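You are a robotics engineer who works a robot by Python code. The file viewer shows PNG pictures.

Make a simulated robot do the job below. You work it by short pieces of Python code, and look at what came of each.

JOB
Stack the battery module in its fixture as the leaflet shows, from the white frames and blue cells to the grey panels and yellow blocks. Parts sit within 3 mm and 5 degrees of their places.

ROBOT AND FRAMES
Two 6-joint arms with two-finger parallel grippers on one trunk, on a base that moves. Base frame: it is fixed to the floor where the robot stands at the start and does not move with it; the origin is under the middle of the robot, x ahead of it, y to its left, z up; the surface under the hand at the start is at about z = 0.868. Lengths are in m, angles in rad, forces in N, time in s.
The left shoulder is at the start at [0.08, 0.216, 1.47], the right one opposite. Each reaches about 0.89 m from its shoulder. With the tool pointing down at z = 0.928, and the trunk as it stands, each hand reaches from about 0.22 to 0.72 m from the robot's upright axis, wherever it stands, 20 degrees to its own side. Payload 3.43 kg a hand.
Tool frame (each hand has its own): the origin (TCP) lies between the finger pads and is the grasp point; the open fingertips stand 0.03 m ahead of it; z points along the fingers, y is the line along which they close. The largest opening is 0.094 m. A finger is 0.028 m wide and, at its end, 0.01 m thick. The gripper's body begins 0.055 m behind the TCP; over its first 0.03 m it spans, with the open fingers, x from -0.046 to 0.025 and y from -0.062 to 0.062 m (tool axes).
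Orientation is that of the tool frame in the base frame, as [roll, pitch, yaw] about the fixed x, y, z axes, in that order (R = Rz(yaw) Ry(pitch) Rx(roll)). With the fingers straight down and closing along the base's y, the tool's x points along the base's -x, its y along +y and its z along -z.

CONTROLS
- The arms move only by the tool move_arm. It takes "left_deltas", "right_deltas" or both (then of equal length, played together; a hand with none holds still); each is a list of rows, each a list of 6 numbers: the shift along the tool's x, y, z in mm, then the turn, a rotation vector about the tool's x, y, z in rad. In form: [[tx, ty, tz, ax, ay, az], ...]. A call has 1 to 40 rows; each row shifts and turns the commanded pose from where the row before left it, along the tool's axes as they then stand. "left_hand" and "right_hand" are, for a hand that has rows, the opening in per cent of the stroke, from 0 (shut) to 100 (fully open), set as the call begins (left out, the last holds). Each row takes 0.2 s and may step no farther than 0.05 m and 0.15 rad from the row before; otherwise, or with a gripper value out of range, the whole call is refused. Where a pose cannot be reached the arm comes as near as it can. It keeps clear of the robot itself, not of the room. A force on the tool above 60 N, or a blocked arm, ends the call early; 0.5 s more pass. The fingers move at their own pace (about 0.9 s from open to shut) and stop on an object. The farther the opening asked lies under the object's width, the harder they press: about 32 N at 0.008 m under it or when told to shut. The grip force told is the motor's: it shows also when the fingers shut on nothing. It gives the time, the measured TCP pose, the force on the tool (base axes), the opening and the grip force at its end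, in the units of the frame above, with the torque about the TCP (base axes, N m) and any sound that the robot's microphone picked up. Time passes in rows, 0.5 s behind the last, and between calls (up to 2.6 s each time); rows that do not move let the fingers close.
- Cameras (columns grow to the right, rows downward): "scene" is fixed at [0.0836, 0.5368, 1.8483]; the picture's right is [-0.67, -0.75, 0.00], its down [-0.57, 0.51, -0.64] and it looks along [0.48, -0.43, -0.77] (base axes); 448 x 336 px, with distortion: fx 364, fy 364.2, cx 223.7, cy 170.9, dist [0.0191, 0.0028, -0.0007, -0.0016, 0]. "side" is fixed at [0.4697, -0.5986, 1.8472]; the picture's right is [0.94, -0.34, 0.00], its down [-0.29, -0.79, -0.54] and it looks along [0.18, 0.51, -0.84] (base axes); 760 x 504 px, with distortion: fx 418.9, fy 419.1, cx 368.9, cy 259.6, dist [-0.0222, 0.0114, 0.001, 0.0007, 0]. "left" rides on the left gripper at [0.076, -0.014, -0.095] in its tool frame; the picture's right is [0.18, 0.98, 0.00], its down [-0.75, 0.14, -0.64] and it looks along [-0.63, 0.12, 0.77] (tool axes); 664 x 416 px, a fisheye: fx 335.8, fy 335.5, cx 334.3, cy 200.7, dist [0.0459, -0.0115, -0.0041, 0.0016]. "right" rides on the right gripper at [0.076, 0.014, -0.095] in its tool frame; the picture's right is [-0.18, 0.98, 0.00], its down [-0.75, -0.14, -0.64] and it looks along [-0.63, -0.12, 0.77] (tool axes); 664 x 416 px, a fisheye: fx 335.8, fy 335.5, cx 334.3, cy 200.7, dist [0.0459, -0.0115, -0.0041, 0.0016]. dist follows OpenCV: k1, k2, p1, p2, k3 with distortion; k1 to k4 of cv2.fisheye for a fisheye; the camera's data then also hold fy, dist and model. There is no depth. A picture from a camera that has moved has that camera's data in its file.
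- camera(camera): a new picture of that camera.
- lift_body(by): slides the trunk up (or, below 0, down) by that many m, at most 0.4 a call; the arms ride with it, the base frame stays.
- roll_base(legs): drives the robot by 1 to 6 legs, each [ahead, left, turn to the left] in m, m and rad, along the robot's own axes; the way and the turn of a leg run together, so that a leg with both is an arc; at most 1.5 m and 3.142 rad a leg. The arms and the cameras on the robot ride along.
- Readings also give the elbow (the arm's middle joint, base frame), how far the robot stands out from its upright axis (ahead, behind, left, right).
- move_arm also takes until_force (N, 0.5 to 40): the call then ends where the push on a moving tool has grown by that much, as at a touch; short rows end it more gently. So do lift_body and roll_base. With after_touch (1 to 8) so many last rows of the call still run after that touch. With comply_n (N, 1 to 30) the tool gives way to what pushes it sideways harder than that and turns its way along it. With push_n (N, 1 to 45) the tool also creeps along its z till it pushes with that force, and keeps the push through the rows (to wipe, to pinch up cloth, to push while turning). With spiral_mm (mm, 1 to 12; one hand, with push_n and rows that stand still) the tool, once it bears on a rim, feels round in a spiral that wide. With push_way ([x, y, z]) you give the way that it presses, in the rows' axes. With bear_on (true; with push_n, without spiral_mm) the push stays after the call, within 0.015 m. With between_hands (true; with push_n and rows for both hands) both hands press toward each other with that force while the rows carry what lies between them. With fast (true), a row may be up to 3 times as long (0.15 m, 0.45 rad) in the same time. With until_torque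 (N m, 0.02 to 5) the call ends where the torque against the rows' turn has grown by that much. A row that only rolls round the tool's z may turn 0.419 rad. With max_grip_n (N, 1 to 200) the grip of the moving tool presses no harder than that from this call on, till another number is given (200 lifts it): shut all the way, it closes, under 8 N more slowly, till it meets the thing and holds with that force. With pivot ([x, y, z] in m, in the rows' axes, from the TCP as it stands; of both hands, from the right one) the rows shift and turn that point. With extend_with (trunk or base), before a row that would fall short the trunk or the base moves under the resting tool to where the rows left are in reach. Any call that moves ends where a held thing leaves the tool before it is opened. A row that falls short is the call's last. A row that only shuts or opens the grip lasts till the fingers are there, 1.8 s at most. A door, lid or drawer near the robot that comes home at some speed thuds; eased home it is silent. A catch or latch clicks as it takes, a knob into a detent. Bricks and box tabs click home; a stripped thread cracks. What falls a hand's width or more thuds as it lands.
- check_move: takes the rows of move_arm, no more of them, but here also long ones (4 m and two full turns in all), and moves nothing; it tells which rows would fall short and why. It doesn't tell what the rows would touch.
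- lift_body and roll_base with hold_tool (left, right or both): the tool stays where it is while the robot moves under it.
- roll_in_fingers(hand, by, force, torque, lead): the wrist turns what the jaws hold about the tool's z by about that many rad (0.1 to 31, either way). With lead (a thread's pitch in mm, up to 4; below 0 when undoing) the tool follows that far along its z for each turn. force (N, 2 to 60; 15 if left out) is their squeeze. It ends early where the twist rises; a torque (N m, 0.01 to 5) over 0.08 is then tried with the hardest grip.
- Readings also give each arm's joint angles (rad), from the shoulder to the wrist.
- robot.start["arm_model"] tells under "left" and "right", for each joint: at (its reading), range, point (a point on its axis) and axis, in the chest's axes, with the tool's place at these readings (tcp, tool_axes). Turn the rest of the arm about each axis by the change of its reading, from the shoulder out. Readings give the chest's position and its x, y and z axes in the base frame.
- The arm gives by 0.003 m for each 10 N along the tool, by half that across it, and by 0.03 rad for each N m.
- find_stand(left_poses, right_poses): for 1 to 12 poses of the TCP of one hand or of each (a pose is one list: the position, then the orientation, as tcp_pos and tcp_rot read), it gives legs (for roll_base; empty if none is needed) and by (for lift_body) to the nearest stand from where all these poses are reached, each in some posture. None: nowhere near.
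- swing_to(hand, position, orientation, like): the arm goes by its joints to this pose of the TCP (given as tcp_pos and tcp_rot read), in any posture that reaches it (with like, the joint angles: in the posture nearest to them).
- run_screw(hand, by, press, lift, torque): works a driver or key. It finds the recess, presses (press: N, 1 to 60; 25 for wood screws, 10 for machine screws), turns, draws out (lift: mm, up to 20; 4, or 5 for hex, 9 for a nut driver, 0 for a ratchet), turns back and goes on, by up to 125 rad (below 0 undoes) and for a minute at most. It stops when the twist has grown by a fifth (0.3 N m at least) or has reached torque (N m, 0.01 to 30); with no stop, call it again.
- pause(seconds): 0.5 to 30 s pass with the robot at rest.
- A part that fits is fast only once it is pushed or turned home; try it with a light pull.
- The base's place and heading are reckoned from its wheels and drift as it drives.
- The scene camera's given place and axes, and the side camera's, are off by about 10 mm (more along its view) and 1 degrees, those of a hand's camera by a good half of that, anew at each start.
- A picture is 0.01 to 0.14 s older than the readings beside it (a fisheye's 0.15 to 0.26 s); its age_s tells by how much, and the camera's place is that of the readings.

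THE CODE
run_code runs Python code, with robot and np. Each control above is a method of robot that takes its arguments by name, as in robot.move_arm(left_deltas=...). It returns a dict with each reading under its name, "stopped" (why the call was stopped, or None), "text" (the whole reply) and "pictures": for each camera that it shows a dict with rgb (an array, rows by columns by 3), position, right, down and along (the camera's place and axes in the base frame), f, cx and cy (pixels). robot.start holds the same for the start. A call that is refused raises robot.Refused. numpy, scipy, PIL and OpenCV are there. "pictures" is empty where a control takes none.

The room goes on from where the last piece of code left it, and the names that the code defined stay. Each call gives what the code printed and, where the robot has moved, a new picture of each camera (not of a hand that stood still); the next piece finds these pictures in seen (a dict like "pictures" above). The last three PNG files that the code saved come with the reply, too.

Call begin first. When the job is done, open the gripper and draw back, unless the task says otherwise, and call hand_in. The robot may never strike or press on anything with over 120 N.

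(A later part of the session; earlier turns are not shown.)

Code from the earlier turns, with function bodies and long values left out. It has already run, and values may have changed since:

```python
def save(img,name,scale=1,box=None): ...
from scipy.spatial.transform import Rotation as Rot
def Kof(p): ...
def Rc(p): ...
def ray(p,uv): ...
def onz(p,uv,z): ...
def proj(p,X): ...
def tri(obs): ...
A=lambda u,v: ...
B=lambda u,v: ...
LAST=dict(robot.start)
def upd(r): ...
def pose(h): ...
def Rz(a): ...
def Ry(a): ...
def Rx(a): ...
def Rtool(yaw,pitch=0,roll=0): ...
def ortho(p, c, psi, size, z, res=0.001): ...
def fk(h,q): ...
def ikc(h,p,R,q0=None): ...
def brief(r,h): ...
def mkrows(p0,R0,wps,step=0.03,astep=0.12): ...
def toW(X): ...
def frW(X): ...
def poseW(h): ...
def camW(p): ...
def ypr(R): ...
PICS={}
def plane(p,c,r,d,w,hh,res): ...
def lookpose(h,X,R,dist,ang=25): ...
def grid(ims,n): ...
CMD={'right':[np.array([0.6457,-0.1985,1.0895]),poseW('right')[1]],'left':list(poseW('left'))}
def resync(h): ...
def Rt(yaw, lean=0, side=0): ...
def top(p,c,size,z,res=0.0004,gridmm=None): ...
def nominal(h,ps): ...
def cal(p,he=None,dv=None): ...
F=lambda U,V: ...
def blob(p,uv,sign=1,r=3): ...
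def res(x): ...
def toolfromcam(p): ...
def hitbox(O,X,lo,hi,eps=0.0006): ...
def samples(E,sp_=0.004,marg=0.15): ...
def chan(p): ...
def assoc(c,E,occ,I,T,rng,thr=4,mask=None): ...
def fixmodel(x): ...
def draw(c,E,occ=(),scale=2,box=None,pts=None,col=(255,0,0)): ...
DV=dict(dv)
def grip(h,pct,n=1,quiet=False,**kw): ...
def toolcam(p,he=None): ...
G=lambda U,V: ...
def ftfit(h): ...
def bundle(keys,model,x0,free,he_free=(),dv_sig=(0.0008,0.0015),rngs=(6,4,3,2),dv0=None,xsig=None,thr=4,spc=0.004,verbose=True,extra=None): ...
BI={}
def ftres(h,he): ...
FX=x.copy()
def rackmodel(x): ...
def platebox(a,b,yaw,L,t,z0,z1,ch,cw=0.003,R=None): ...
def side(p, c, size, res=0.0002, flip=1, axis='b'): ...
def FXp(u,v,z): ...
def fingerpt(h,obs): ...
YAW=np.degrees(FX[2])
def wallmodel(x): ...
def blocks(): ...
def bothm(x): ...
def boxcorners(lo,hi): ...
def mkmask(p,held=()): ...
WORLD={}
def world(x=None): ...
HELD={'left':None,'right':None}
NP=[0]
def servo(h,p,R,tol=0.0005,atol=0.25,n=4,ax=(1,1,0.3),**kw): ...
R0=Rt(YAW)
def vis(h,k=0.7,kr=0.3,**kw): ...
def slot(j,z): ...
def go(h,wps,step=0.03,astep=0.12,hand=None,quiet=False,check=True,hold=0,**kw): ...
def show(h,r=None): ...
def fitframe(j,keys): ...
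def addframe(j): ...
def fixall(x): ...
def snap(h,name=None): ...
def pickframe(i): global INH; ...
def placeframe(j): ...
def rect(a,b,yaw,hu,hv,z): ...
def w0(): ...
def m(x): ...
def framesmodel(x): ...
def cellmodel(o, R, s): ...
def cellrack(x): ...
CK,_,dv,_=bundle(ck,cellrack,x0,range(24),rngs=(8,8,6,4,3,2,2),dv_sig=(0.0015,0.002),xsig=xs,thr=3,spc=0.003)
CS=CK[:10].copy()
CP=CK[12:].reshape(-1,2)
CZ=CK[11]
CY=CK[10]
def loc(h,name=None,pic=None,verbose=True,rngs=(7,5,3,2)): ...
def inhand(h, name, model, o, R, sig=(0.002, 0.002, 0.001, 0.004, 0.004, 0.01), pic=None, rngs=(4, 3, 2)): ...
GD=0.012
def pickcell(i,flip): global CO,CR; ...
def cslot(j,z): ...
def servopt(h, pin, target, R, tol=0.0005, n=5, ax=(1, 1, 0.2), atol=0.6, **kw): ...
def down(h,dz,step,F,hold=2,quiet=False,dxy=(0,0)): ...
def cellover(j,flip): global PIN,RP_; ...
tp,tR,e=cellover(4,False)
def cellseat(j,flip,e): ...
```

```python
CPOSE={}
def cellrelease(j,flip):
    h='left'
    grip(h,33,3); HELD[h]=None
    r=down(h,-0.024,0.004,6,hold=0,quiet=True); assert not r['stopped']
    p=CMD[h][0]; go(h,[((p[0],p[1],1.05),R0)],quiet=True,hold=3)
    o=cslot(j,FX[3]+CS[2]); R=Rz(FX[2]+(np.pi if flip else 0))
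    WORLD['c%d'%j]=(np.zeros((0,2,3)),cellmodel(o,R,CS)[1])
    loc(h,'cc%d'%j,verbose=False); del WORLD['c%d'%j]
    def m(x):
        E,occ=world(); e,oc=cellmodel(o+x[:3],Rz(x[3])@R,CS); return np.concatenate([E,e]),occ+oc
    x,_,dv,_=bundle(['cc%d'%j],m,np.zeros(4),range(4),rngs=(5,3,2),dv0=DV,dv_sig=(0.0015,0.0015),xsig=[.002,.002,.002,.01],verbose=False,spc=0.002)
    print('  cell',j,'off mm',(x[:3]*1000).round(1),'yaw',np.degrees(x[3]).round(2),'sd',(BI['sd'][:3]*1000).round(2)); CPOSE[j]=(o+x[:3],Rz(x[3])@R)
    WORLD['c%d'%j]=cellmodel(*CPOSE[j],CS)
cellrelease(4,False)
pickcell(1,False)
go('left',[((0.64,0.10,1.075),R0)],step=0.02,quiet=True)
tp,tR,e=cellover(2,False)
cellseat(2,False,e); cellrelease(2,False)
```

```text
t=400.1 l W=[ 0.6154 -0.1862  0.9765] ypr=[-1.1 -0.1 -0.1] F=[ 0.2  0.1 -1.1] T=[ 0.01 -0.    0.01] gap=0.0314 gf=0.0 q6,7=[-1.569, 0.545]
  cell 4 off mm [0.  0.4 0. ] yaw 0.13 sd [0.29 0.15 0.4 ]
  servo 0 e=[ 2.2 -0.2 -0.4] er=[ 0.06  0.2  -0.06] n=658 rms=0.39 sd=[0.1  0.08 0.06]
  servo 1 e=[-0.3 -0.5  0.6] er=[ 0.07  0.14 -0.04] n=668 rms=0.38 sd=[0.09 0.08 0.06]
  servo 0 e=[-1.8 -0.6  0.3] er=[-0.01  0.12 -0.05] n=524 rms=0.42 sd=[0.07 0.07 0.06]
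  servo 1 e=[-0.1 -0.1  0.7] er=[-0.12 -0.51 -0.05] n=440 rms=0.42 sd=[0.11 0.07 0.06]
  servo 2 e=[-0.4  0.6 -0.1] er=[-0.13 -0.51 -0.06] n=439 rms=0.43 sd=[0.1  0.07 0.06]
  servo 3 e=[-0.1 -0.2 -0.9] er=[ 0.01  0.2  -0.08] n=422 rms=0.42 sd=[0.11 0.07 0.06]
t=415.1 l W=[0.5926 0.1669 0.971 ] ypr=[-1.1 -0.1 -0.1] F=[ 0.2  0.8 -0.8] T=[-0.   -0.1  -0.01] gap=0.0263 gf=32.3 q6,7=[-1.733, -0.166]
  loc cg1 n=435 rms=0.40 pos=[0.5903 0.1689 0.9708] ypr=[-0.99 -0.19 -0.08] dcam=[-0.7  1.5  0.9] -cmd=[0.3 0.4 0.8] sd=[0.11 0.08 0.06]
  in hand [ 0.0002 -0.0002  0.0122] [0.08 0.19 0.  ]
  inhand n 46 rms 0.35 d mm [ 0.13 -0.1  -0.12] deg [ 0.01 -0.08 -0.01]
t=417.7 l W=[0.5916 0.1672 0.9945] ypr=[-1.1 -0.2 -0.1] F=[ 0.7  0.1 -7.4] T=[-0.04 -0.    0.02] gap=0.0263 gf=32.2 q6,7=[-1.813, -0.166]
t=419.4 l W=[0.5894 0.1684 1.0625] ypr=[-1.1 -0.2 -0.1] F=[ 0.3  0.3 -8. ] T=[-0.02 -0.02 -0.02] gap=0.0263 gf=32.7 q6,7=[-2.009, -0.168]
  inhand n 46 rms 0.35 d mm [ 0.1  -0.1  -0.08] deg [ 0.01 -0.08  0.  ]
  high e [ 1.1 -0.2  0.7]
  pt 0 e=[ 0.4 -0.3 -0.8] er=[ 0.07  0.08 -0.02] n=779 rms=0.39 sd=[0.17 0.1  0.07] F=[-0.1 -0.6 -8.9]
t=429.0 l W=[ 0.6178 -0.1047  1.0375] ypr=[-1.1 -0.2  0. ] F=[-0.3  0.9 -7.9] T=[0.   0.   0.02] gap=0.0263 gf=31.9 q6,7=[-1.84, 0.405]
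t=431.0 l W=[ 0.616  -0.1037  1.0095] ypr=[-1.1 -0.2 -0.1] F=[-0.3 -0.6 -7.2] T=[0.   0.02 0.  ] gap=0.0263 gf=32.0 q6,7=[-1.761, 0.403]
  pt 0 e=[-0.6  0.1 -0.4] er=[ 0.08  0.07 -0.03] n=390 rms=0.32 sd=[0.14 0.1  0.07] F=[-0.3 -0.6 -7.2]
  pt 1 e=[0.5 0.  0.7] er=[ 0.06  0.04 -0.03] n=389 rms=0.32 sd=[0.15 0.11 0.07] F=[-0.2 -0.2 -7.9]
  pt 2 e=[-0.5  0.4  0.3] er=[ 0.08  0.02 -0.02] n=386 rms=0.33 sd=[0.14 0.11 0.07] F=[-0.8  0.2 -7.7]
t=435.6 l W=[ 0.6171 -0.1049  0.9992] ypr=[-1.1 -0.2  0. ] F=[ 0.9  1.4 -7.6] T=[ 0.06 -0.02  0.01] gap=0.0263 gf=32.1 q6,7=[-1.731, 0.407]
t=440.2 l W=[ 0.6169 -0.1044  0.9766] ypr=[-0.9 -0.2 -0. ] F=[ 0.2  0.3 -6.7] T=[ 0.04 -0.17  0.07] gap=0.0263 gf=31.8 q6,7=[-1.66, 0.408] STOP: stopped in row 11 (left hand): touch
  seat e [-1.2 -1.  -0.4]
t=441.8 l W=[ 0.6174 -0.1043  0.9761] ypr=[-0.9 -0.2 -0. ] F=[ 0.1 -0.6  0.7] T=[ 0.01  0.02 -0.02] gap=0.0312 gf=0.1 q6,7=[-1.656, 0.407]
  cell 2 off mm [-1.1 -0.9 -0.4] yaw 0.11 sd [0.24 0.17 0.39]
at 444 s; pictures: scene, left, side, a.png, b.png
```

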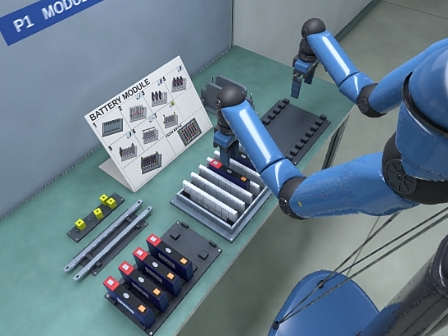

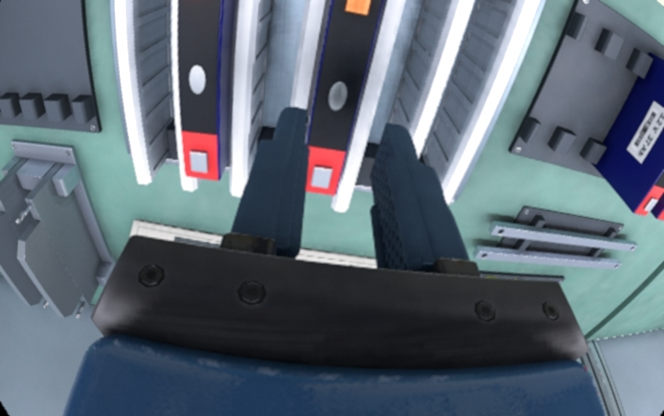

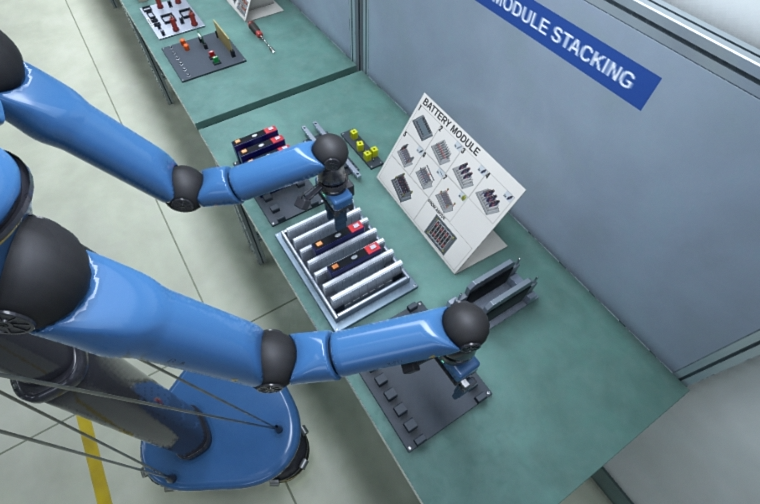

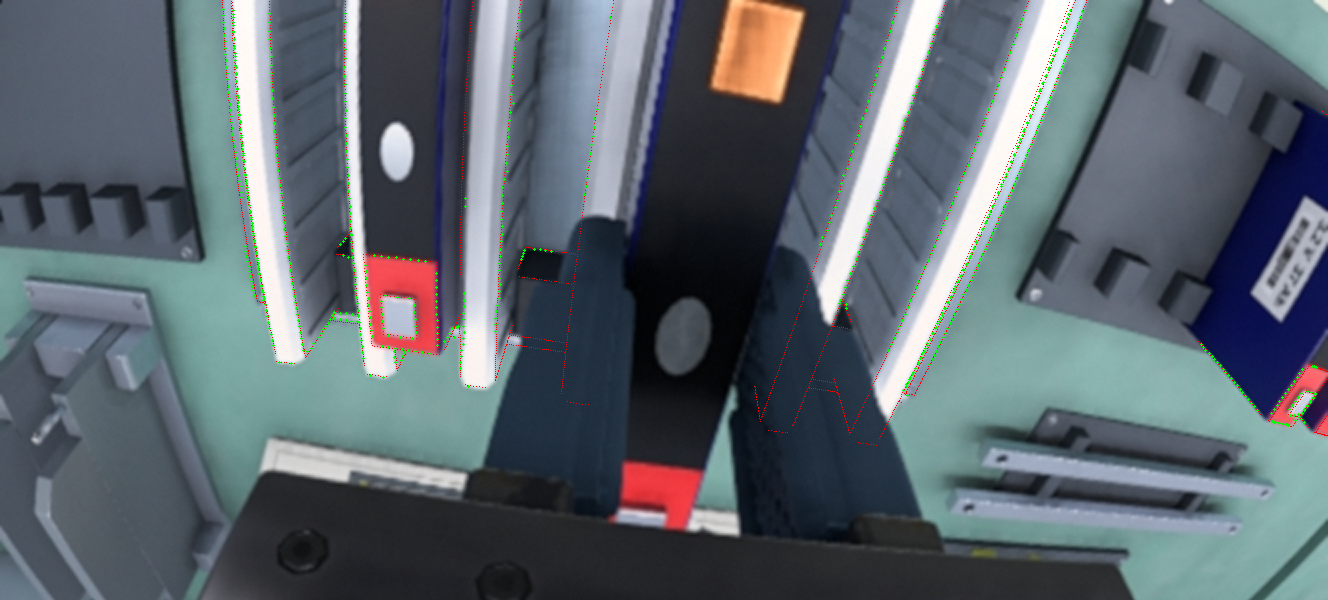

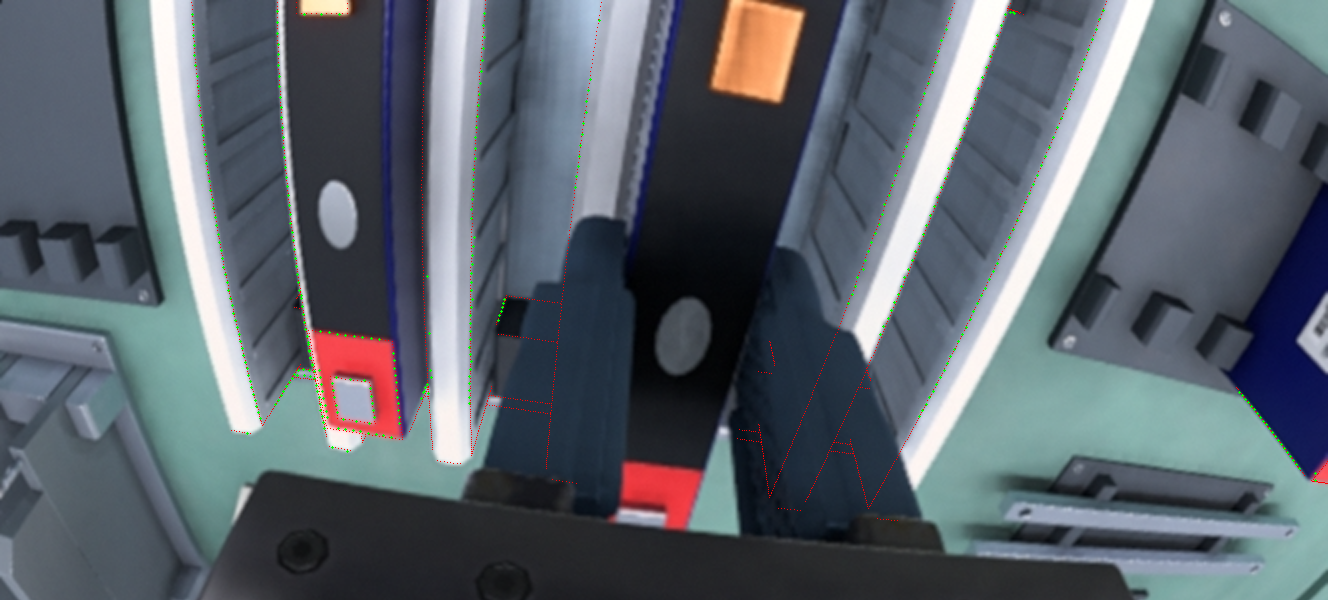

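```python
def cellseat(j,flip,e):
    h='left'
    r=down(h,0.010+e[2],0.001,3.5); 
    if r['stopped']:
        tp,tR=loc(h); print('  bottom',tp+tR@PIN,'target',cslot(j,0)); raise RuntimeError('caught')
    r=down(h,0.018,0.003,8,quiet=True); assert not r['stopped']
    tp,tR,e=servopt(h,PIN,cslot(j,FX[3]+0.004),RP_,tol=0.0006,n=2,atol=1.0)
    r=down(h,0.013,0.001,9); assert r['stopped']
    tp,tR=loc(h,verbose=False); e=tp+tR@PIN-cslot(j,FX[3]); print('  seat e',(e*1000).round(1)); assert e[2]<0.003
    return tp,tR
pickcell(2,False)
go('left',[((0.64,0.15,1.075),R0)],step=0.02,quiet=True)
tp,tR,e=cellover(0,False)
cellseat(0,False,e); cellrelease(0,False)
```

```text
servo 0 e=[-0.9 -0.4  0. ] er=[0.11 0.09 0.  ] n=541 rms=0.38 sd=[0.11 0.09 0.07]
  servo 0 e=[1.  0.  2.2] er=[ 0.08  0.08 -0.02] n=371 rms=0.40 sd=[0.11 0.1  0.08]
  servo 1 e=[0.9 1.  0.4] er=[ 0.07  0.03 -0.04] n=351 rms=0.40 sd=[0.12 0.1  0.08]
  servo 2 e=[ 1.  -0.5 -0. ] er=[ 0.03  0.1  -0.05] n=355 rms=0.41 sd=[0.11 0.09 0.08]
  servo 3 e=[-0.6  0.2 -0.4] er=[ 0.06  0.06 -0.05] n=358 rms=0.40 sd=[0.12 0.1  0.08]
t=454.5 l W=[0.5936 0.2203 0.9693] ypr=[-0.9 -0.1 -0.1] F=[-0.5  0.3  0.6] T=[-0.03  0.01  0.01] gap=0.0263 gf=32.1 q6,7=[-1.716, -0.279]
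  loc cg2 n=338 rms=0.37 pos=[0.5908 0.2211 0.9694] ypr=[-0.97 -0.06  0.  ] dcam=[0.3 1.4 0.6] -cmd=[ 0.3  0.2 -0.9] sd=[0.12 0.09 0.08]
  in hand [-0.0001 -0.0003  0.0108] [-0.    0.06 -0.01]
  inhand n 38 rms 0.20 d mm [ 0.29 -0.05 -0.09] deg [ 0.   -0.02 -0.02]
t=457.1 l W=[0.5921 0.2201 0.9961] ypr=[-0.9 -0.2 -0.1] F=[-0.   0.3 -7.9] T=[ 0.01 -0.   -0.02] gap=0.0263 gf=31.9 q6,7=[-1.798, -0.279]
t=458.8 l W=[0.5921 0.2186 1.0576] ypr=[-0.9 -0.2 -0.1] F=[-0.4 -0.3 -7.9] T=[-0.02  0.01  0.02] gap=0.0263 gf=32.3 q6,7=[-1.984, -0.276]
  inhand n 41 rms 0.28 d mm [ 0.25 -0.03 -0.05] deg [ 0.01 -0.04  0.  ]
  high e [ 0.5  0.1 -0.5]
  pt 0 e=[ 0.9  0.2 -0.2] er=[ 0.01 -0.17  0.13] n=630 rms=0.38 sd=[0.15 0.11 0.09] F=[-0.  -0.1 -8.1]
  pt 1 e=[-0.6 -0.1  0.1] er=[-0.01 -0.15  0.11] n=639 rms=0.40 sd=[0.15 0.12 0.1 ] F=[-0.2 -0.1 -8.3]
t=469.4 l W=[ 0.6189 -0.0212  1.0355] ypr=[-0.9  0.2 -0.1] F=[-0.8  0.3 -8.6] T=[ 0.03  0.01 -0.01] gap=0.0263 gf=32.1 q6,7=[-1.876, 0.25]
t=471.4 l W=[ 0.6188 -0.0215  1.0072] ypr=[-0.9  0.2  0. ] F=[-0.9  2.  -7.1] T=[ 0.08  0.01 -0.04] gap=0.0263 gf=31.6 q6,7=[-1.796, 0.25]
  pt 0 e=[ 0.4 -1.1  0.8] er=[ 0.12 -0.25  0.02] n=453 rms=0.39 sd=[0.13 0.09 0.09] F=[-0.9  2.  -7.1]
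t=474.2 l W=[ 0.6175 -0.0221  0.9967] ypr=[-0.9  0.1 -0. ] F=[-0.4 -0.  -8. ] T=[-0.02  0.01 -0.03] gap=0.0263 gf=32.0 q6,7=[-1.765, 0.248]
  pt 0 e=[-0.5 -1.1 -1.6] er=[ 0.08 -0.17  0.06] n=377 rms=0.41 sd=[0.11 0.06 0.08] F=[ 0.4  1.3 -8.3]
  pt 1 e=[ 0.6 -1.1  0.5] er=[-0.04 -0.25  0.06] n=389 rms=0.41 sd=[0.11 0.07 0.08] F=[ 0.8  0.4 -8.3]
  pt 2 e=[-0.9 -0.2  0.4] er=[-0.08 -0.23  0.1 ] n=392 rms=0.41 sd=[0.1  0.07 0.08] F=[-0.1  0.  -8.1]
t=480.1 l W=[ 0.6188 -0.0202  0.9752] ypr=[-0.9 -0.1 -0.1] F=[-0.3  0.3 -7.1] T=[-0.03 -0.    0.02] gap=0.0263 gf=32.0 q6,7=[-1.698, 0.246] STOP: stopped in row 9 (left hand): touch
  seat e [-0.2  0.1 -0. ]
t=481.6 l W=[ 0.6188 -0.0203  0.9747] ypr=[-0.9 -0.1 -0.2] F=[ 0.5 -1.   0. ] T=[-0.03 -0.   -0.01] gap=0.0315 gf=0.1 q6,7=[-1.695, 0.246]
  cell 0 off mm [ 0.1  0.  -0.1] yaw 0.22 sd [0.24 0.19 0.39]
at 485 s; pictures: scene, left, side, a.png, b.png
```

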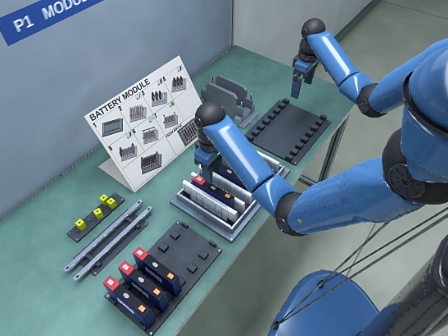

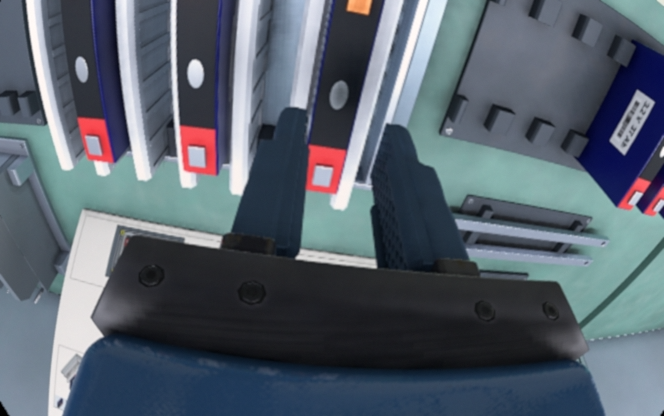

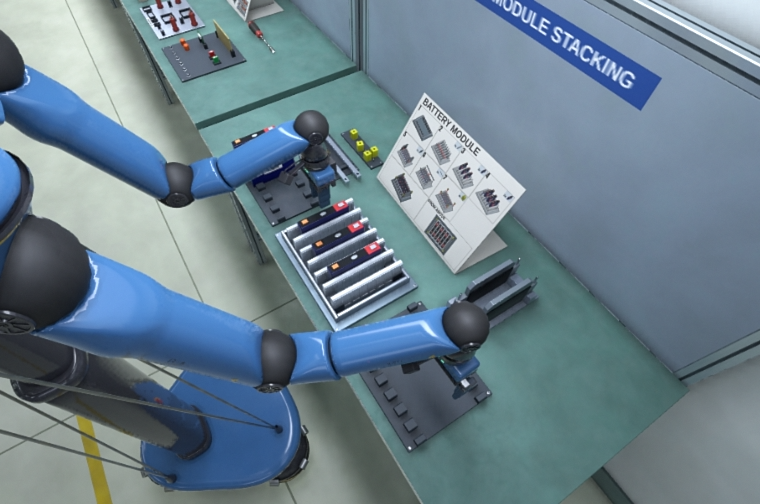

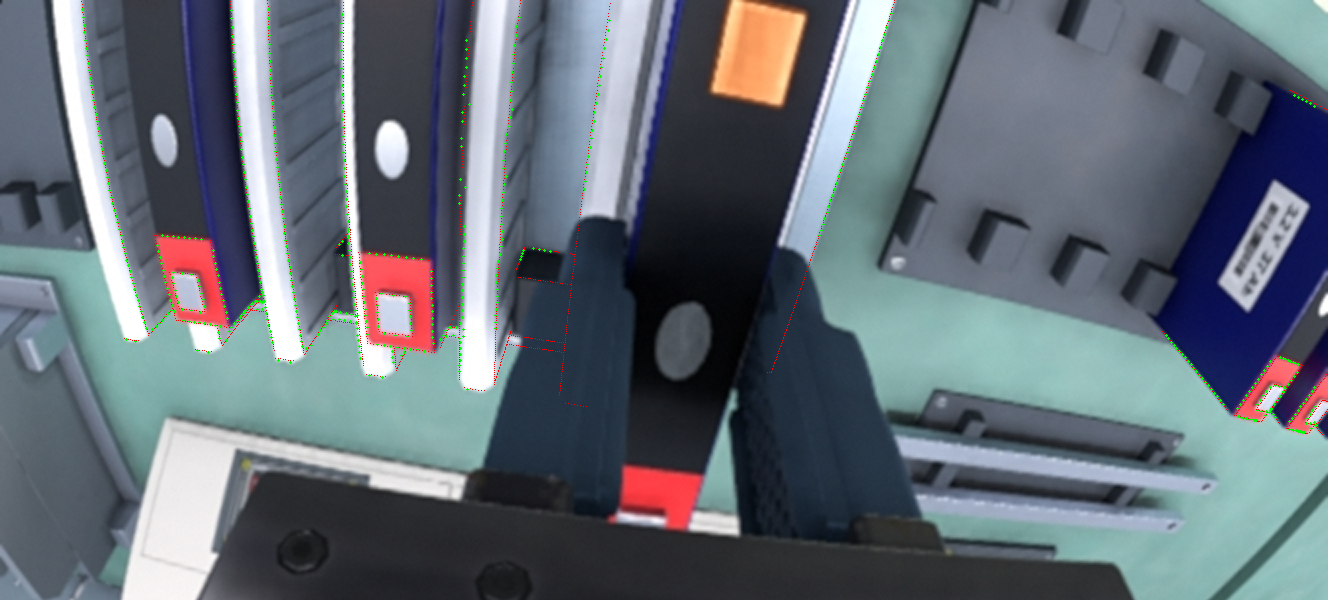

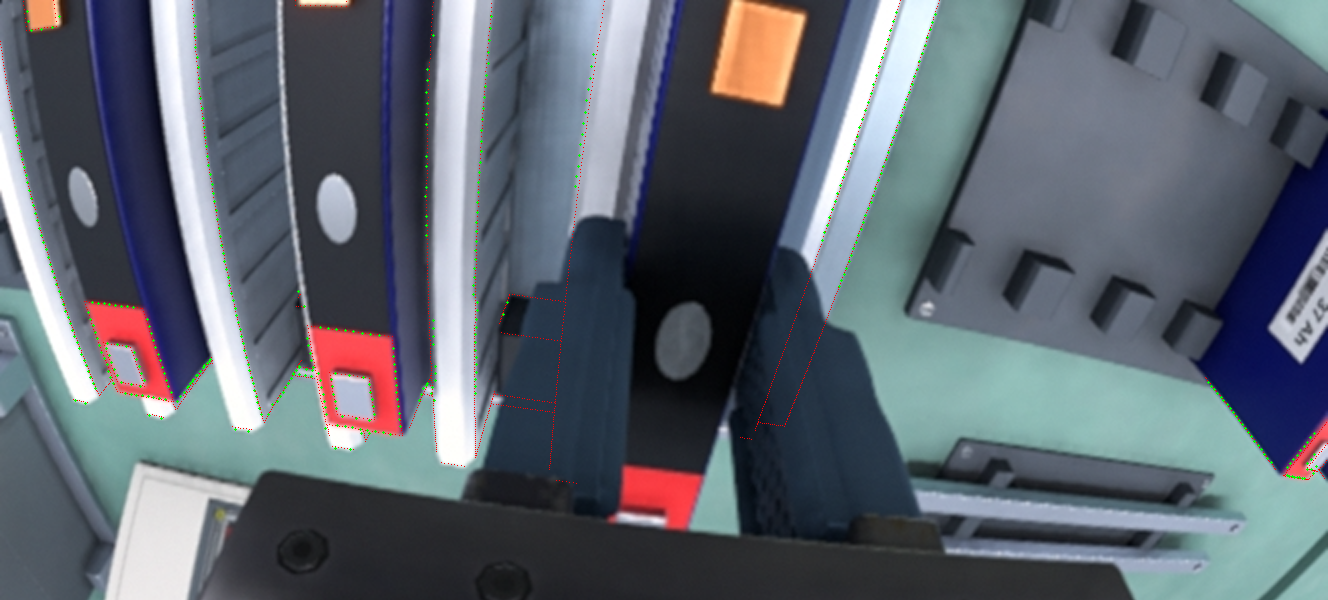

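```python
def flipcell(i):
    go('left',[((0.62,CP[i][1]-0.05,1.06),Rt(90)),((CP[i][0],CP[i][1],1.05),Rt(YAW+180))],quiet=True,hand=41)
    pickcell(i,True)
    b=CP[i][1]
    go('left',[((0.62,b-0.02,1.08),Rt(YAW+180)),((0.66,0.18,1.088),Rt(90)),((0.66,0.10,1.088),R0)],step=0.02,astep=0.1,hold=2)
    snap('left','tmpc'); inhand('left','tmpc',lambda o,R:cellmodel(o,R,CS),CO,CR)
flipcell(3)
tp,tR,e=cellover(5,True)
```

```text
servo 0 e=[-0.   0.2 -0.6] er=[-0.12 -0.22 -0.05] n=410 rms=0.50 sd=[0.1  0.09 0.14]
  servo 0 e=[-0.1 -0.8  1.2] er=[-0.1  -0.25 -0.02] n=317 rms=0.51 sd=[0.08 0.06 0.13]
  servo 1 e=[ 0.3 -1.4 -0.4] er=[ 0.35 -0.09  0.06] n=304 rms=0.45 sd=[0.08 0.06 0.1 ]
  servo 2 e=[-0.1 -0.3 -0.5] er=[ 0.32 -0.01 -0.03] n=316 rms=0.50 sd=[0.08 0.07 0.11]
t=497.1 l W=[0.5942 0.2728 0.9705] ypr=[179.    0.3  -0.1] F=[ 0.   0.  -0.1] T=[ 0.01 -0.01 -0.01] gap=0.0263 gf=31.9 q6,7=[-1.695, 2.758]
  loc cg3 n=305 rms=0.47 pos=[0.5921 0.2725 0.9703] ypr=[179.12  -0.01  -0.33] dcam=[-1.3  1.3  1.6] -cmd=[ 0.4 -0.3  0.1] sd=[0.08 0.06 0.11]
  in hand [-0.0003 -0.0005  0.0117] [ 0.33  0.01 -0.11]
  inhand n 80 rms 0.42 d mm [-0.76  0.92  2.7 ] deg [ 0.04 -0.17 -0.2 ]
t=498.9 l W=[0.5931 0.2736 0.9941] ypr=[179.    0.3  -0.1] F=[-0.  -0.5 -7.1] T=[-0.01  0.   -0.01] gap=0.0263 gf=32.0 q6,7=[-1.773, 2.754]
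t=501.0 l W=[0.5945 0.2747 1.0609] ypr=[179.    0.3  -0.1] F=[ 0.3 -0.4 -7.2] T=[-0.01  0.01  0.  ] gap=0.0263 gf=31.6 q6,7=[-1.967, 2.752]
  inhand n 80 rms 0.41 d mm [-0.75  0.88  2.66] deg [ 0.05 -0.16 -0.15]
t=508.3 l W=[0.6614 0.1019 1.0879] ypr=[-0.7 -0.3 -0.1] F=[-0.3  0.4 -7.9] T=[0.02 0.05 0.01] gap=0.0263 gf=32.4 q6,7=[-1.991, -0.009]
  inhand n 77 rms 0.28 d mm [-0.13  0.1   0.14] deg [ 0.01 -0.03 -0.03]
  high e [ 0.3 -1.2  0.1]
  pt 0 e=[-2.2  1.2 -0.2] er=[-0.3   0.18 -0.1 ] n=649 rms=0.37 sd=[0.2  0.12 0.11] F=[ 0.2 -0.  -8.7]
  pt 1 e=[-0.3 -0.  -0.6] er=[-0.32  0.15 -0.08] n=632 rms=0.36 sd=[0.21 0.12 0.11] F=[ 0.7 -0.2 -8.4]
t=518.4 l W=[ 0.6152 -0.2287  1.0384] ypr=[-1.1 -0.3 -0.5] F=[-0.2 -0.2 -7.8] T=[0.02 0.01 0.  ] gap=0.0263 gf=32.6 q6,7=[-1.712, 0.607]
t=520.4 l W=[ 0.6138 -0.2274  1.0117] ypr=[-1.1 -0.3 -0.5] F=[-0.5  0.  -7.9] T=[ 0.    0.01 -0.02] gap=0.0263 gf=31.4 q6,7=[-1.63, 0.606]
  pt 0 e=[-1.5  0.4  0.2] er=[-0.28  0.16 -0.12] n=523 rms=0.36 sd=[0.17 0.09 0.1 ] F=[-0.5  0.  -7.9]
  pt 1 e=[-0.5  0.4 -0.1] er=[-0.21  0.15 -0.15] n=527 rms=0.37 sd=[0.17 0.09 0.1 ] F=[-0.3  0.3 -8.4]
  pt 2 e=[ 0.5 -0.1  0.7] er=[-0.25  0.17 -0.06] n=518 rms=0.39 sd=[0.19 0.1  0.1 ] F=[-0.2  0.1 -7.4]
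at 522 s; pictures: scene, left, side, a.png, b.png
```

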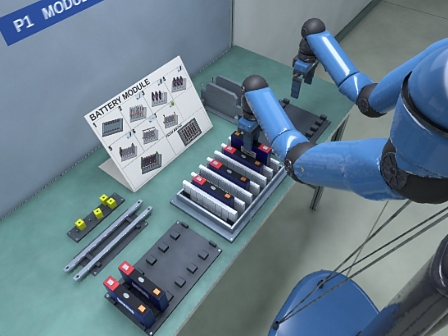

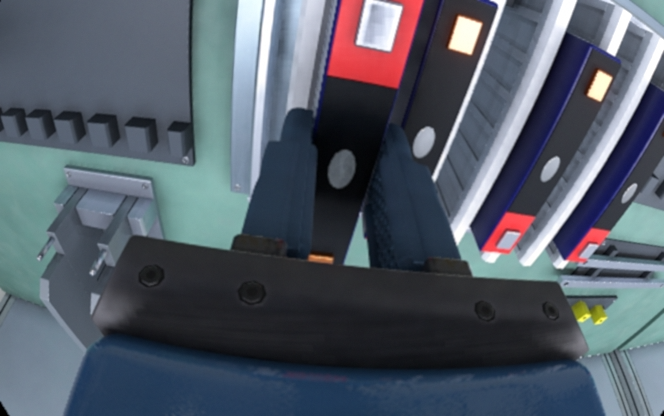

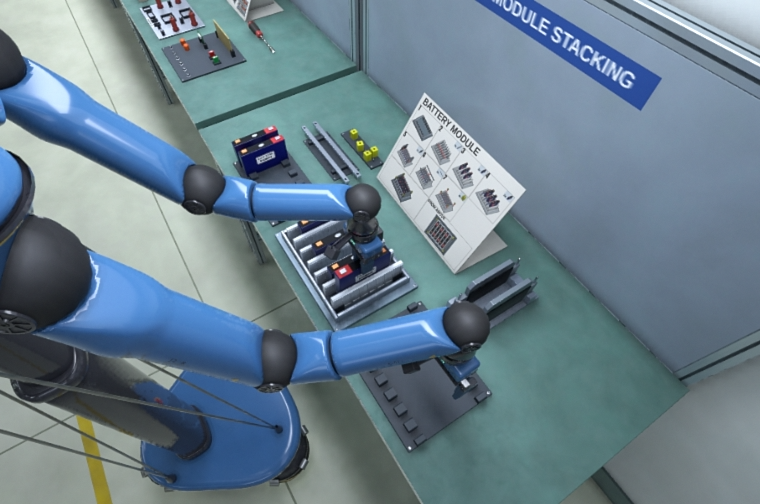

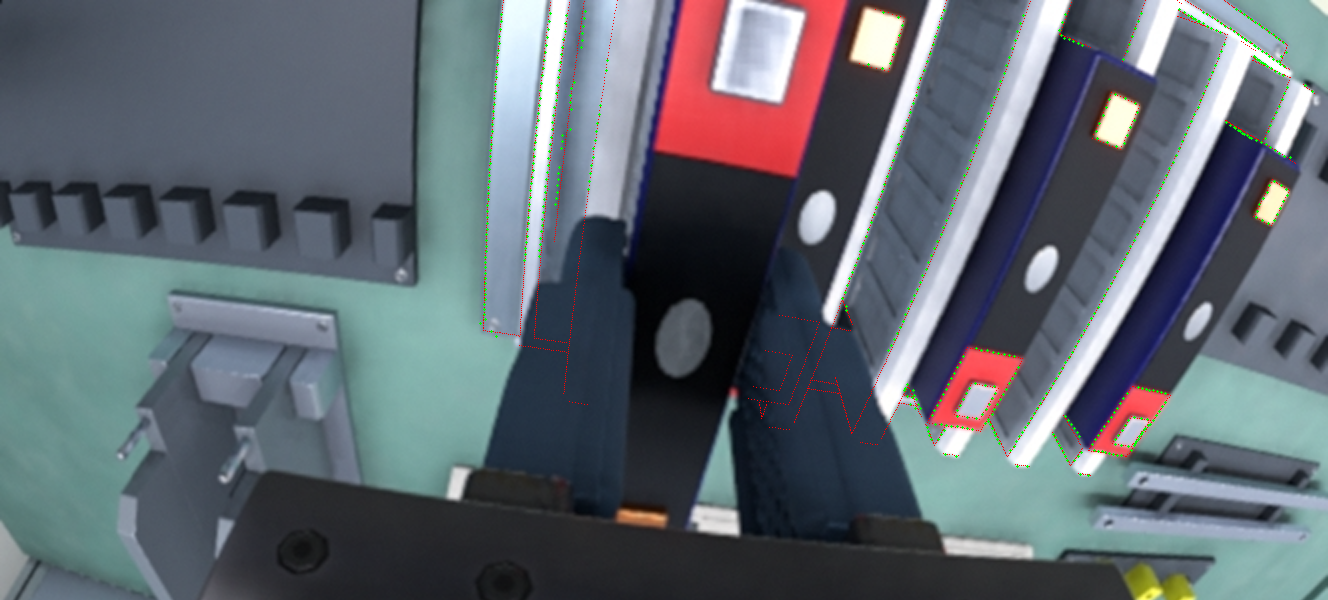

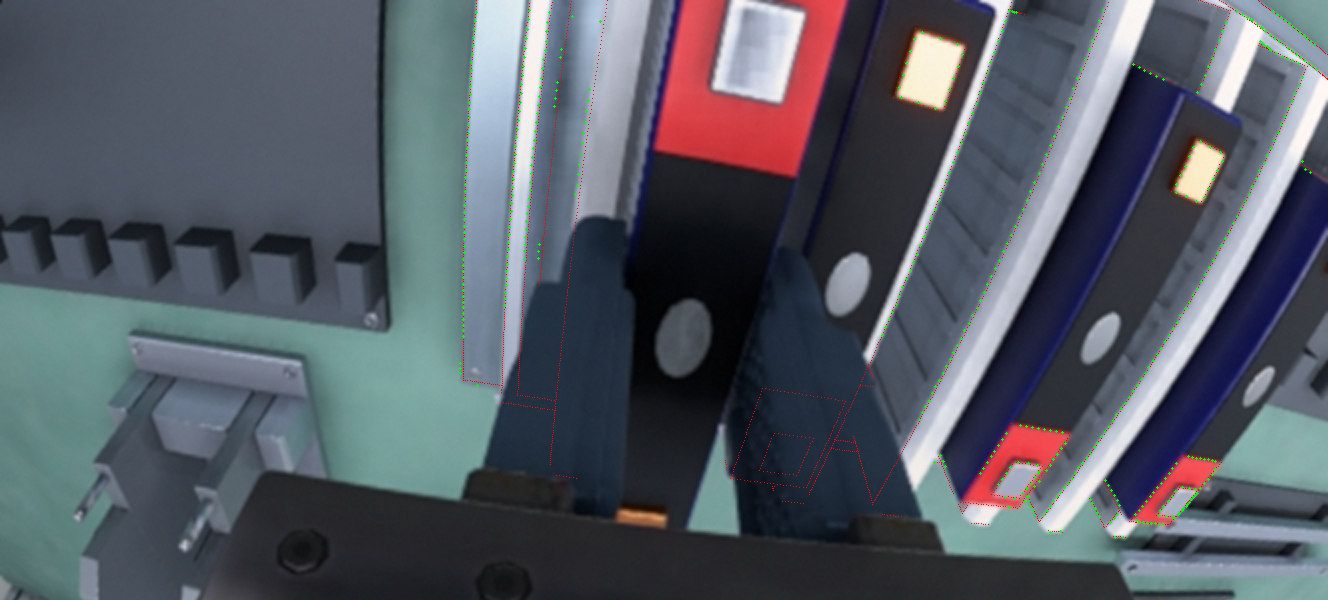

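```python
CS2=CS.copy(); CS2[4]=0.012
inhand.__defaults__=((.002,.002,.0002,.004,.003,.01),None,(4,3,2))
CO=np.array([-0.0003,-0.0005,0.0117])
o_,R_=inhand('left',BI['last'],lambda o,R:cellmodel(o,R,CS2),CO,CR); print(o_)
CO=np.array([0.0,-0.0002,0.012]); CR=Rot.from_rotvec([0,np.radians(0.16),0]).as_matrix()@CR; PIN=CO+CR@np.array([0,0,-CS[2]]); print(PIN)
tp,tR,e=servopt('left',PIN,cslot(5,0.906),RP_,tol=0.0005,ax=(1,0.3,0.2),atol=1.0)
cellseat(5,True,e); cellrelease(5,True)
```

```text
inhand n 78 rms 0.45 d mm [ 0.14  0.52 -0.15] deg [-0.05  0.08  0.13]
[-0.0002  0.      0.0116]
[-0.      0.0002  0.1025]
  pt 0 e=[-0.9 -0.7  3.1] er=[-0.25  0.17 -0.06] n=522 rms=0.40 sd=[0.18 0.1  0.1 ] F=[-0.2  0.1 -7.4]
  pt 1 e=[-0.5 -0.4 -0. ] er=[-0.26  0.16 -0.14] n=508 rms=0.37 sd=[0.18 0.09 0.09] F=[ 1.   1.  -7.9]
t=525.7 l W=[ 0.617  -0.2274  0.9976] ypr=[-1.1 -0.3 -0.5] F=[ 0.3 -0.9 -7.7] T=[-0.   -0.01 -0.04] gap=0.0263 gf=32.1 q6,7=[-1.58, 0.6]
  pt 0 e=[-0.5  0.4 -0.4] er=[-0.37  0.17 -0.14] n=398 rms=0.40 sd=[0.17 0.08 0.09] F=[-0.9 -0.9 -8. ]
t=529.8 l W=[ 0.6164 -0.2272  0.9743] ypr=[-1.1  0.2 -0.2] F=[-0.2 -0.2 -3.4] T=[ 0.1  -0.4   0.03] gap=0.0263 gf=32.0 q6,7=[-1.489, 0.607] STOP: stopped in row 9 (left hand): touch
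  seat e [ 1.1 -0.6 -0.5]
t=532.0 l W=[ 0.617  -0.2287  0.9766] ypr=[-1.1  0.1 -0.3] F=[-0.3  0.5  0.2] T=[ 0.01 -0.   -0.01] gap=0.0313 gf=0.1 q6,7=[-1.489, 0.604]
  cell 5 off mm [ 1.  -1.  -0.1] yaw 0.11 sd [0.25 0.13 0.57]
at 535 s; pictures: scene, left, side
```

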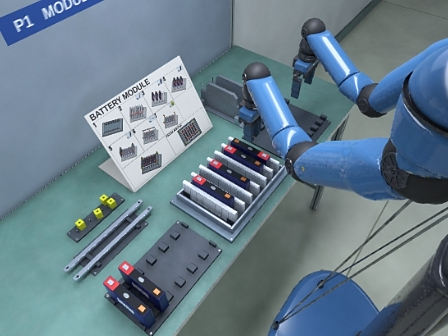

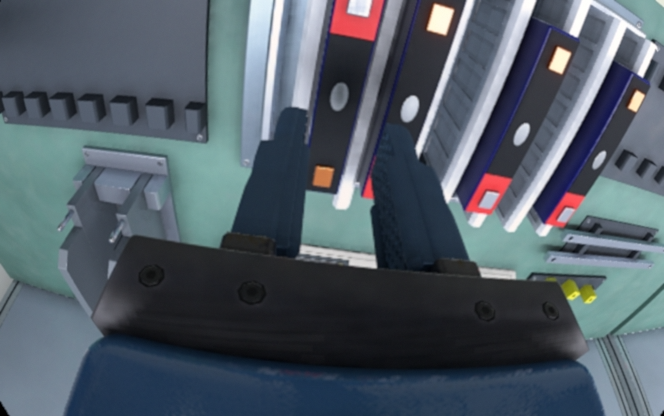

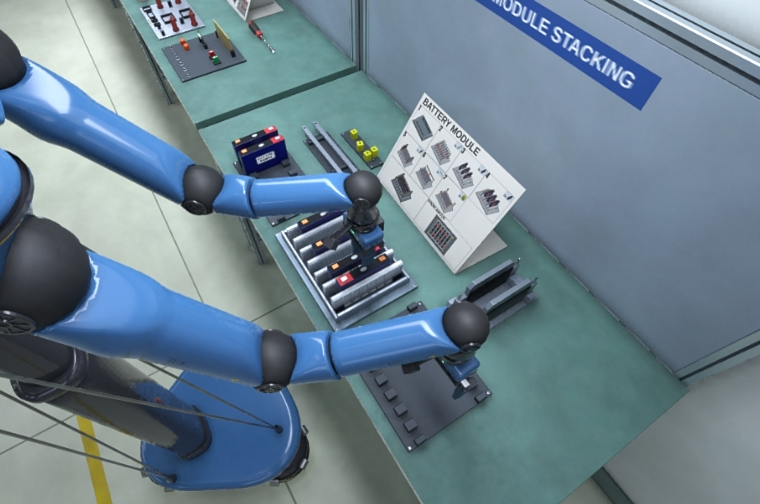

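```python
CS[4]=0.012
flipcell(4)
tp,tR,e=cellover(3,True)
```

```text
servo 0 e=[-2.   1.6  0.1] er=[-0.09 -0.17 -0.15] n=267 rms=0.52 sd=[0.14 0.11 0.34]
  servo 1 e=[0.5 0.5 0.2] er=[-0.08 -0.14 -0.16] n=287 rms=0.51 sd=[0.14 0.1  0.3 ]
  servo 0 e=[ 1.8 -2.4  0.4] er=[ 0.07 -0.1  -0.12] n=210 rms=0.55 sd=[0.11 0.07 0.2 ]
  servo 1 e=[ 0.4  1.9 -0.4] er=[-0.13  0.01 -0.58] n=214 rms=0.57 sd=[0.12 0.07 0.26]
  servo 2 e=[ 0.7 -1.  -0.2] er=[0.3  0.18 0.36] n=208 rms=0.57 sd=[0.13 0.07 0.27]
  servo 3 e=[-0.7  1.3  0.3] er=[-0.22  0.03 -0.01] n=213 rms=0.59 sd=[0.13 0.07 0.31]
t=550.1 l W=[0.5949 0.3253 0.9701] ypr=[179.4  -0.1   0.1] F=[-0.8  0.1  0.1] T=[ 0.05 -0.    0.01] gap=0.0266 gf=32.3 q6,7=[-1.665, 2.662]
  loc cg4 n=208 rms=0.57 pos=[0.5926 0.3252 0.9724] ypr=[179.46  -0.15  -0.18] dcam=[-0.2  1.2  2.1] -cmd=[ 0.5 -0.7  1.5] sd=[0.14 0.08 0.26]
  in hand [-0.      0.0003  0.0137] [ 0.18  0.14 -0.45]
  inhand n 83 rms 0.43 d mm [ 0.38 -0.32 -0.15] deg [-0.06  0.07 -0.13]
t=552.5 l W=[0.5935 0.3242 0.994 ] ypr=[179.4  -0.    0.3] F=[ 0.   0.6 -7.5] T=[ 0.02 -0.02  0.  ] gap=0.0266 gf=32.1 q6,7=[-1.745, 2.662]
t=554.2 l W=[0.5959 0.324  1.0577] ypr=[179.4  -0.    0.3] F=[ 0.3  0.3 -7.4] T=[ 0.02 -0.   -0.01] gap=0.0266 gf=32.3 q6,7=[-1.932, 2.663]
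  inhand n 83 rms 0.43 d mm [ 0.39 -0.34 -0.15] deg [-0.06  0.07 -0.11]
t=561.9 l W=[0.6646 0.1008 1.0867] ypr=[-0.8 -0.3 -0.2] F=[-0.8  0.3 -7.7] T=[0.02 0.01 0.03] gap=0.0266 gf=31.7 q6,7=[-1.981, -0.007]
  inhand n 82 rms 0.42 d mm [ 0.01  0.07 -0.14] deg [-0.06  0.07 -0.14]
  high e [-1.   0.4 -0.1]
  pt 0 e=[ 0.3 -1.1 -0.6] er=[-0.05 -0.1  -0.01] n=560 rms=0.44 sd=[0.15 0.15 0.09] F=[ 0.5  0.3 -7.8]
  pt 1 e=[-0.3 -1.  -0.7] er=[-0.04 -0.1  -0.01] n=558 rms=0.43 sd=[0.15 0.15 0.09] F=[-0.2  1.6 -7.4]
  pt 2 e=[0.7 0.3 0.4] er=[ 0.03 -0.01  0.02] n=561 rms=0.45 sd=[0.15 0.15 0.09] F=[ 0.4  0.  -7.1]
  pt 3 e=[-0.4  0.7 -0.2] er=[-0.02 -0.03 -0.01] n=564 rms=0.45 sd=[0.15 0.15 0.09] F=[-1.   0.1 -8.3]
t=573.8 l W=[ 0.6184 -0.1446  1.0374] ypr=[-0.7 -0.  -0.2] F=[ 0.4  0.5 -7.8] T=[-0.04 -0.   -0.05] gap=0.0266 gf=32.2 q6,7=[-1.806, 0.48]
t=575.9 l W=[ 0.6159 -0.1461  1.0106] ypr=[-0.7 -0.  -0.2] F=[-0.1  0.  -7.8] T=[-0.02  0.02  0.  ] gap=0.0266 gf=32.3 q6,7=[-1.728, 0.482]
  pt 0 e=[-0.9 -0.6  2.1] er=[-0.17 -0.12 -0.1 ] n=359 rms=0.57 sd=[0.1  0.13 0.11] F=[-0.1  0.  -7.8]
  pt 1 e=[-0.1 -0.6 -0.1] er=[-0.61 -0.1  -0.15] n=350 rms=0.56 sd=[0.12 0.13 0.1 ] F=[-0.6 -0.6 -8. ]
at 577 s; pictures: scene, left, side, a.png, b.png
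```

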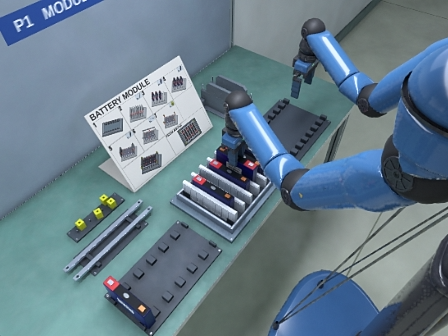

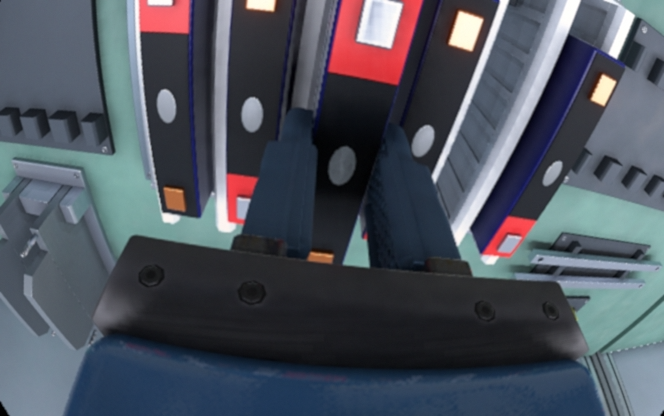

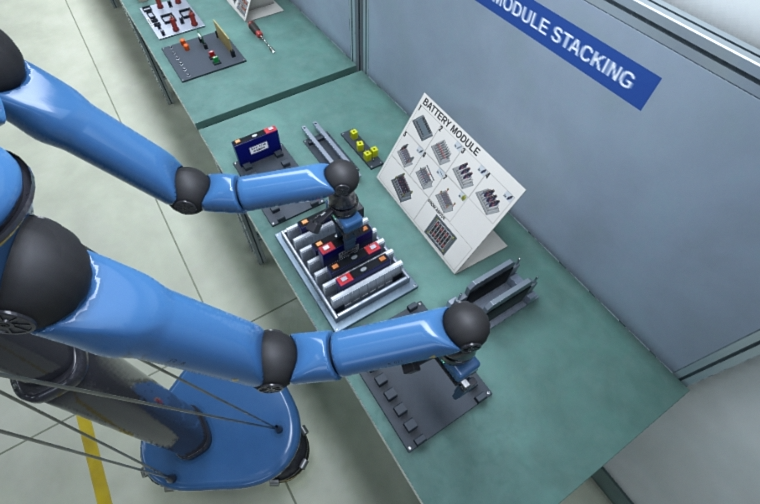

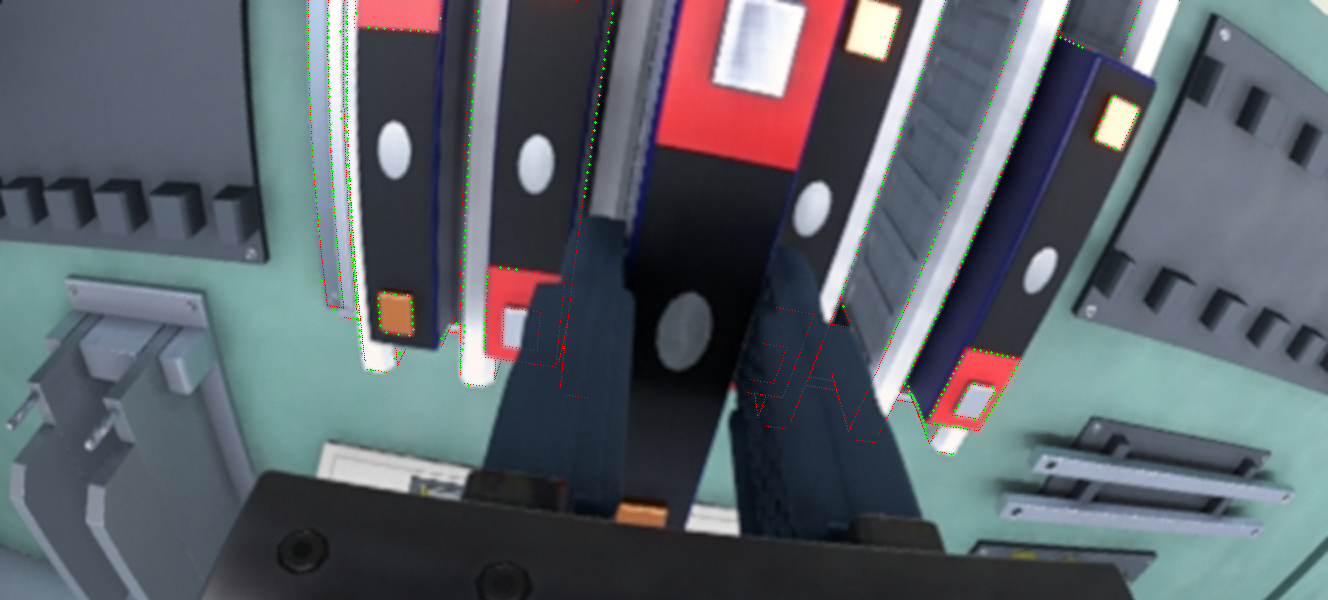

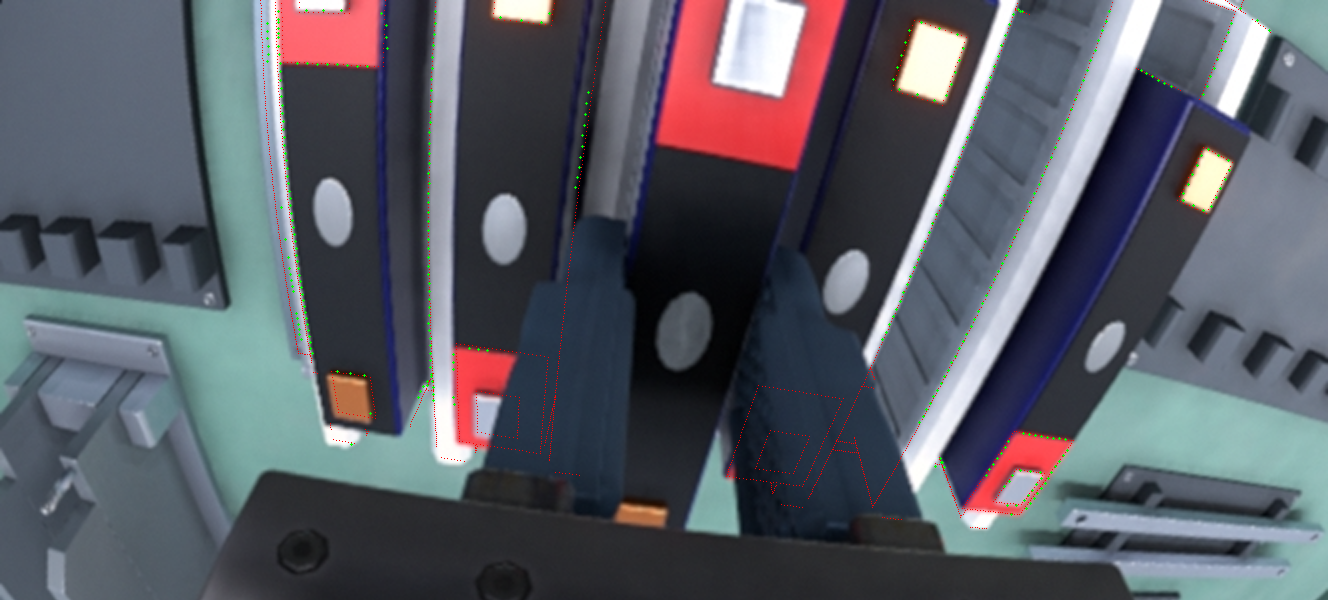

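```python
def loc(h,name=None,pic=None,verbose=True,rngs=(7,5,4,3,2,2)):
    NP[0]+=1; name=name or 'L%d'%NP[0]
    p=snap(h,name)
    if HELD[h] is not None:
        tp,tR=p['tool']; p['occ']=[(tp,tR,np.array(lo)-0.002,np.array(hi)+0.002) for lo,hi in HELD[h]]
    _,_,dv,A_=bundle([name],world,np.zeros(1),[],rngs=rngs,verbose=False,dv_sig=(0.0015,0.0005),spc=0.003)
    d=dv[name]; DV[name]=d; tp=p['tool'][0]+d[:3]; tR=Rot.from_rotvec(d[3:]).as_matrix()@p['tool'][1]; p['true']=(tp,tR); BI['last']=name
    if verbose: print(f"  loc {name} n={BI['n'][0]} rms={BI['rms']:.2f} pos={tp} ypr={np.degrees(ypr(tR)).round(2)} dcam={(d[:3]*1000).round(1)} {np.degrees(d[3:]).round(2)} -cmd={((tp-CMD[h][0])*1000).round(1)} sd={(BI['sd'][:3]*1000).round(2)}")
    if pic:
        E,occ=world(); save(draw(cal(p,None,d),E,occ+p.get('occ',[]),2,(0,0,664,300),A_[name][1]),pic)
    return tp,tR
# the cells' dark upright edges and the frames' long edges next to cells mislead: keep ends and top marks
def slim(k,idx): E,occ=WORLD[k]; WORLD[k]=(E[idx],occ)
FULLW=dict(WORLD)
for j in range(1,6): slim('in%d'%j,[1,6])
for j in CPOSE: slim('c%d'%j,list(range(12)))
tp,tR=loc('left',pic='a.png'); print((tp+tR@PIN-cslot(3,0.906))*1000)
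```

```text
loc L184 n=172 rms=0.48 pos=[ 0.6158 -0.1468  1.0103] ypr=[-0.82  0.01 -0.33] dcam=[-1.6 -2.1  2.5] [-0.02 -0.01 -0.  ] -cmd=[-0.4 -1.7  0.2] sd=[0.1  0.12 0.1 ]
[-0.2548 -2.0262  0.1575]
at 577 s; pictures: a.png
```

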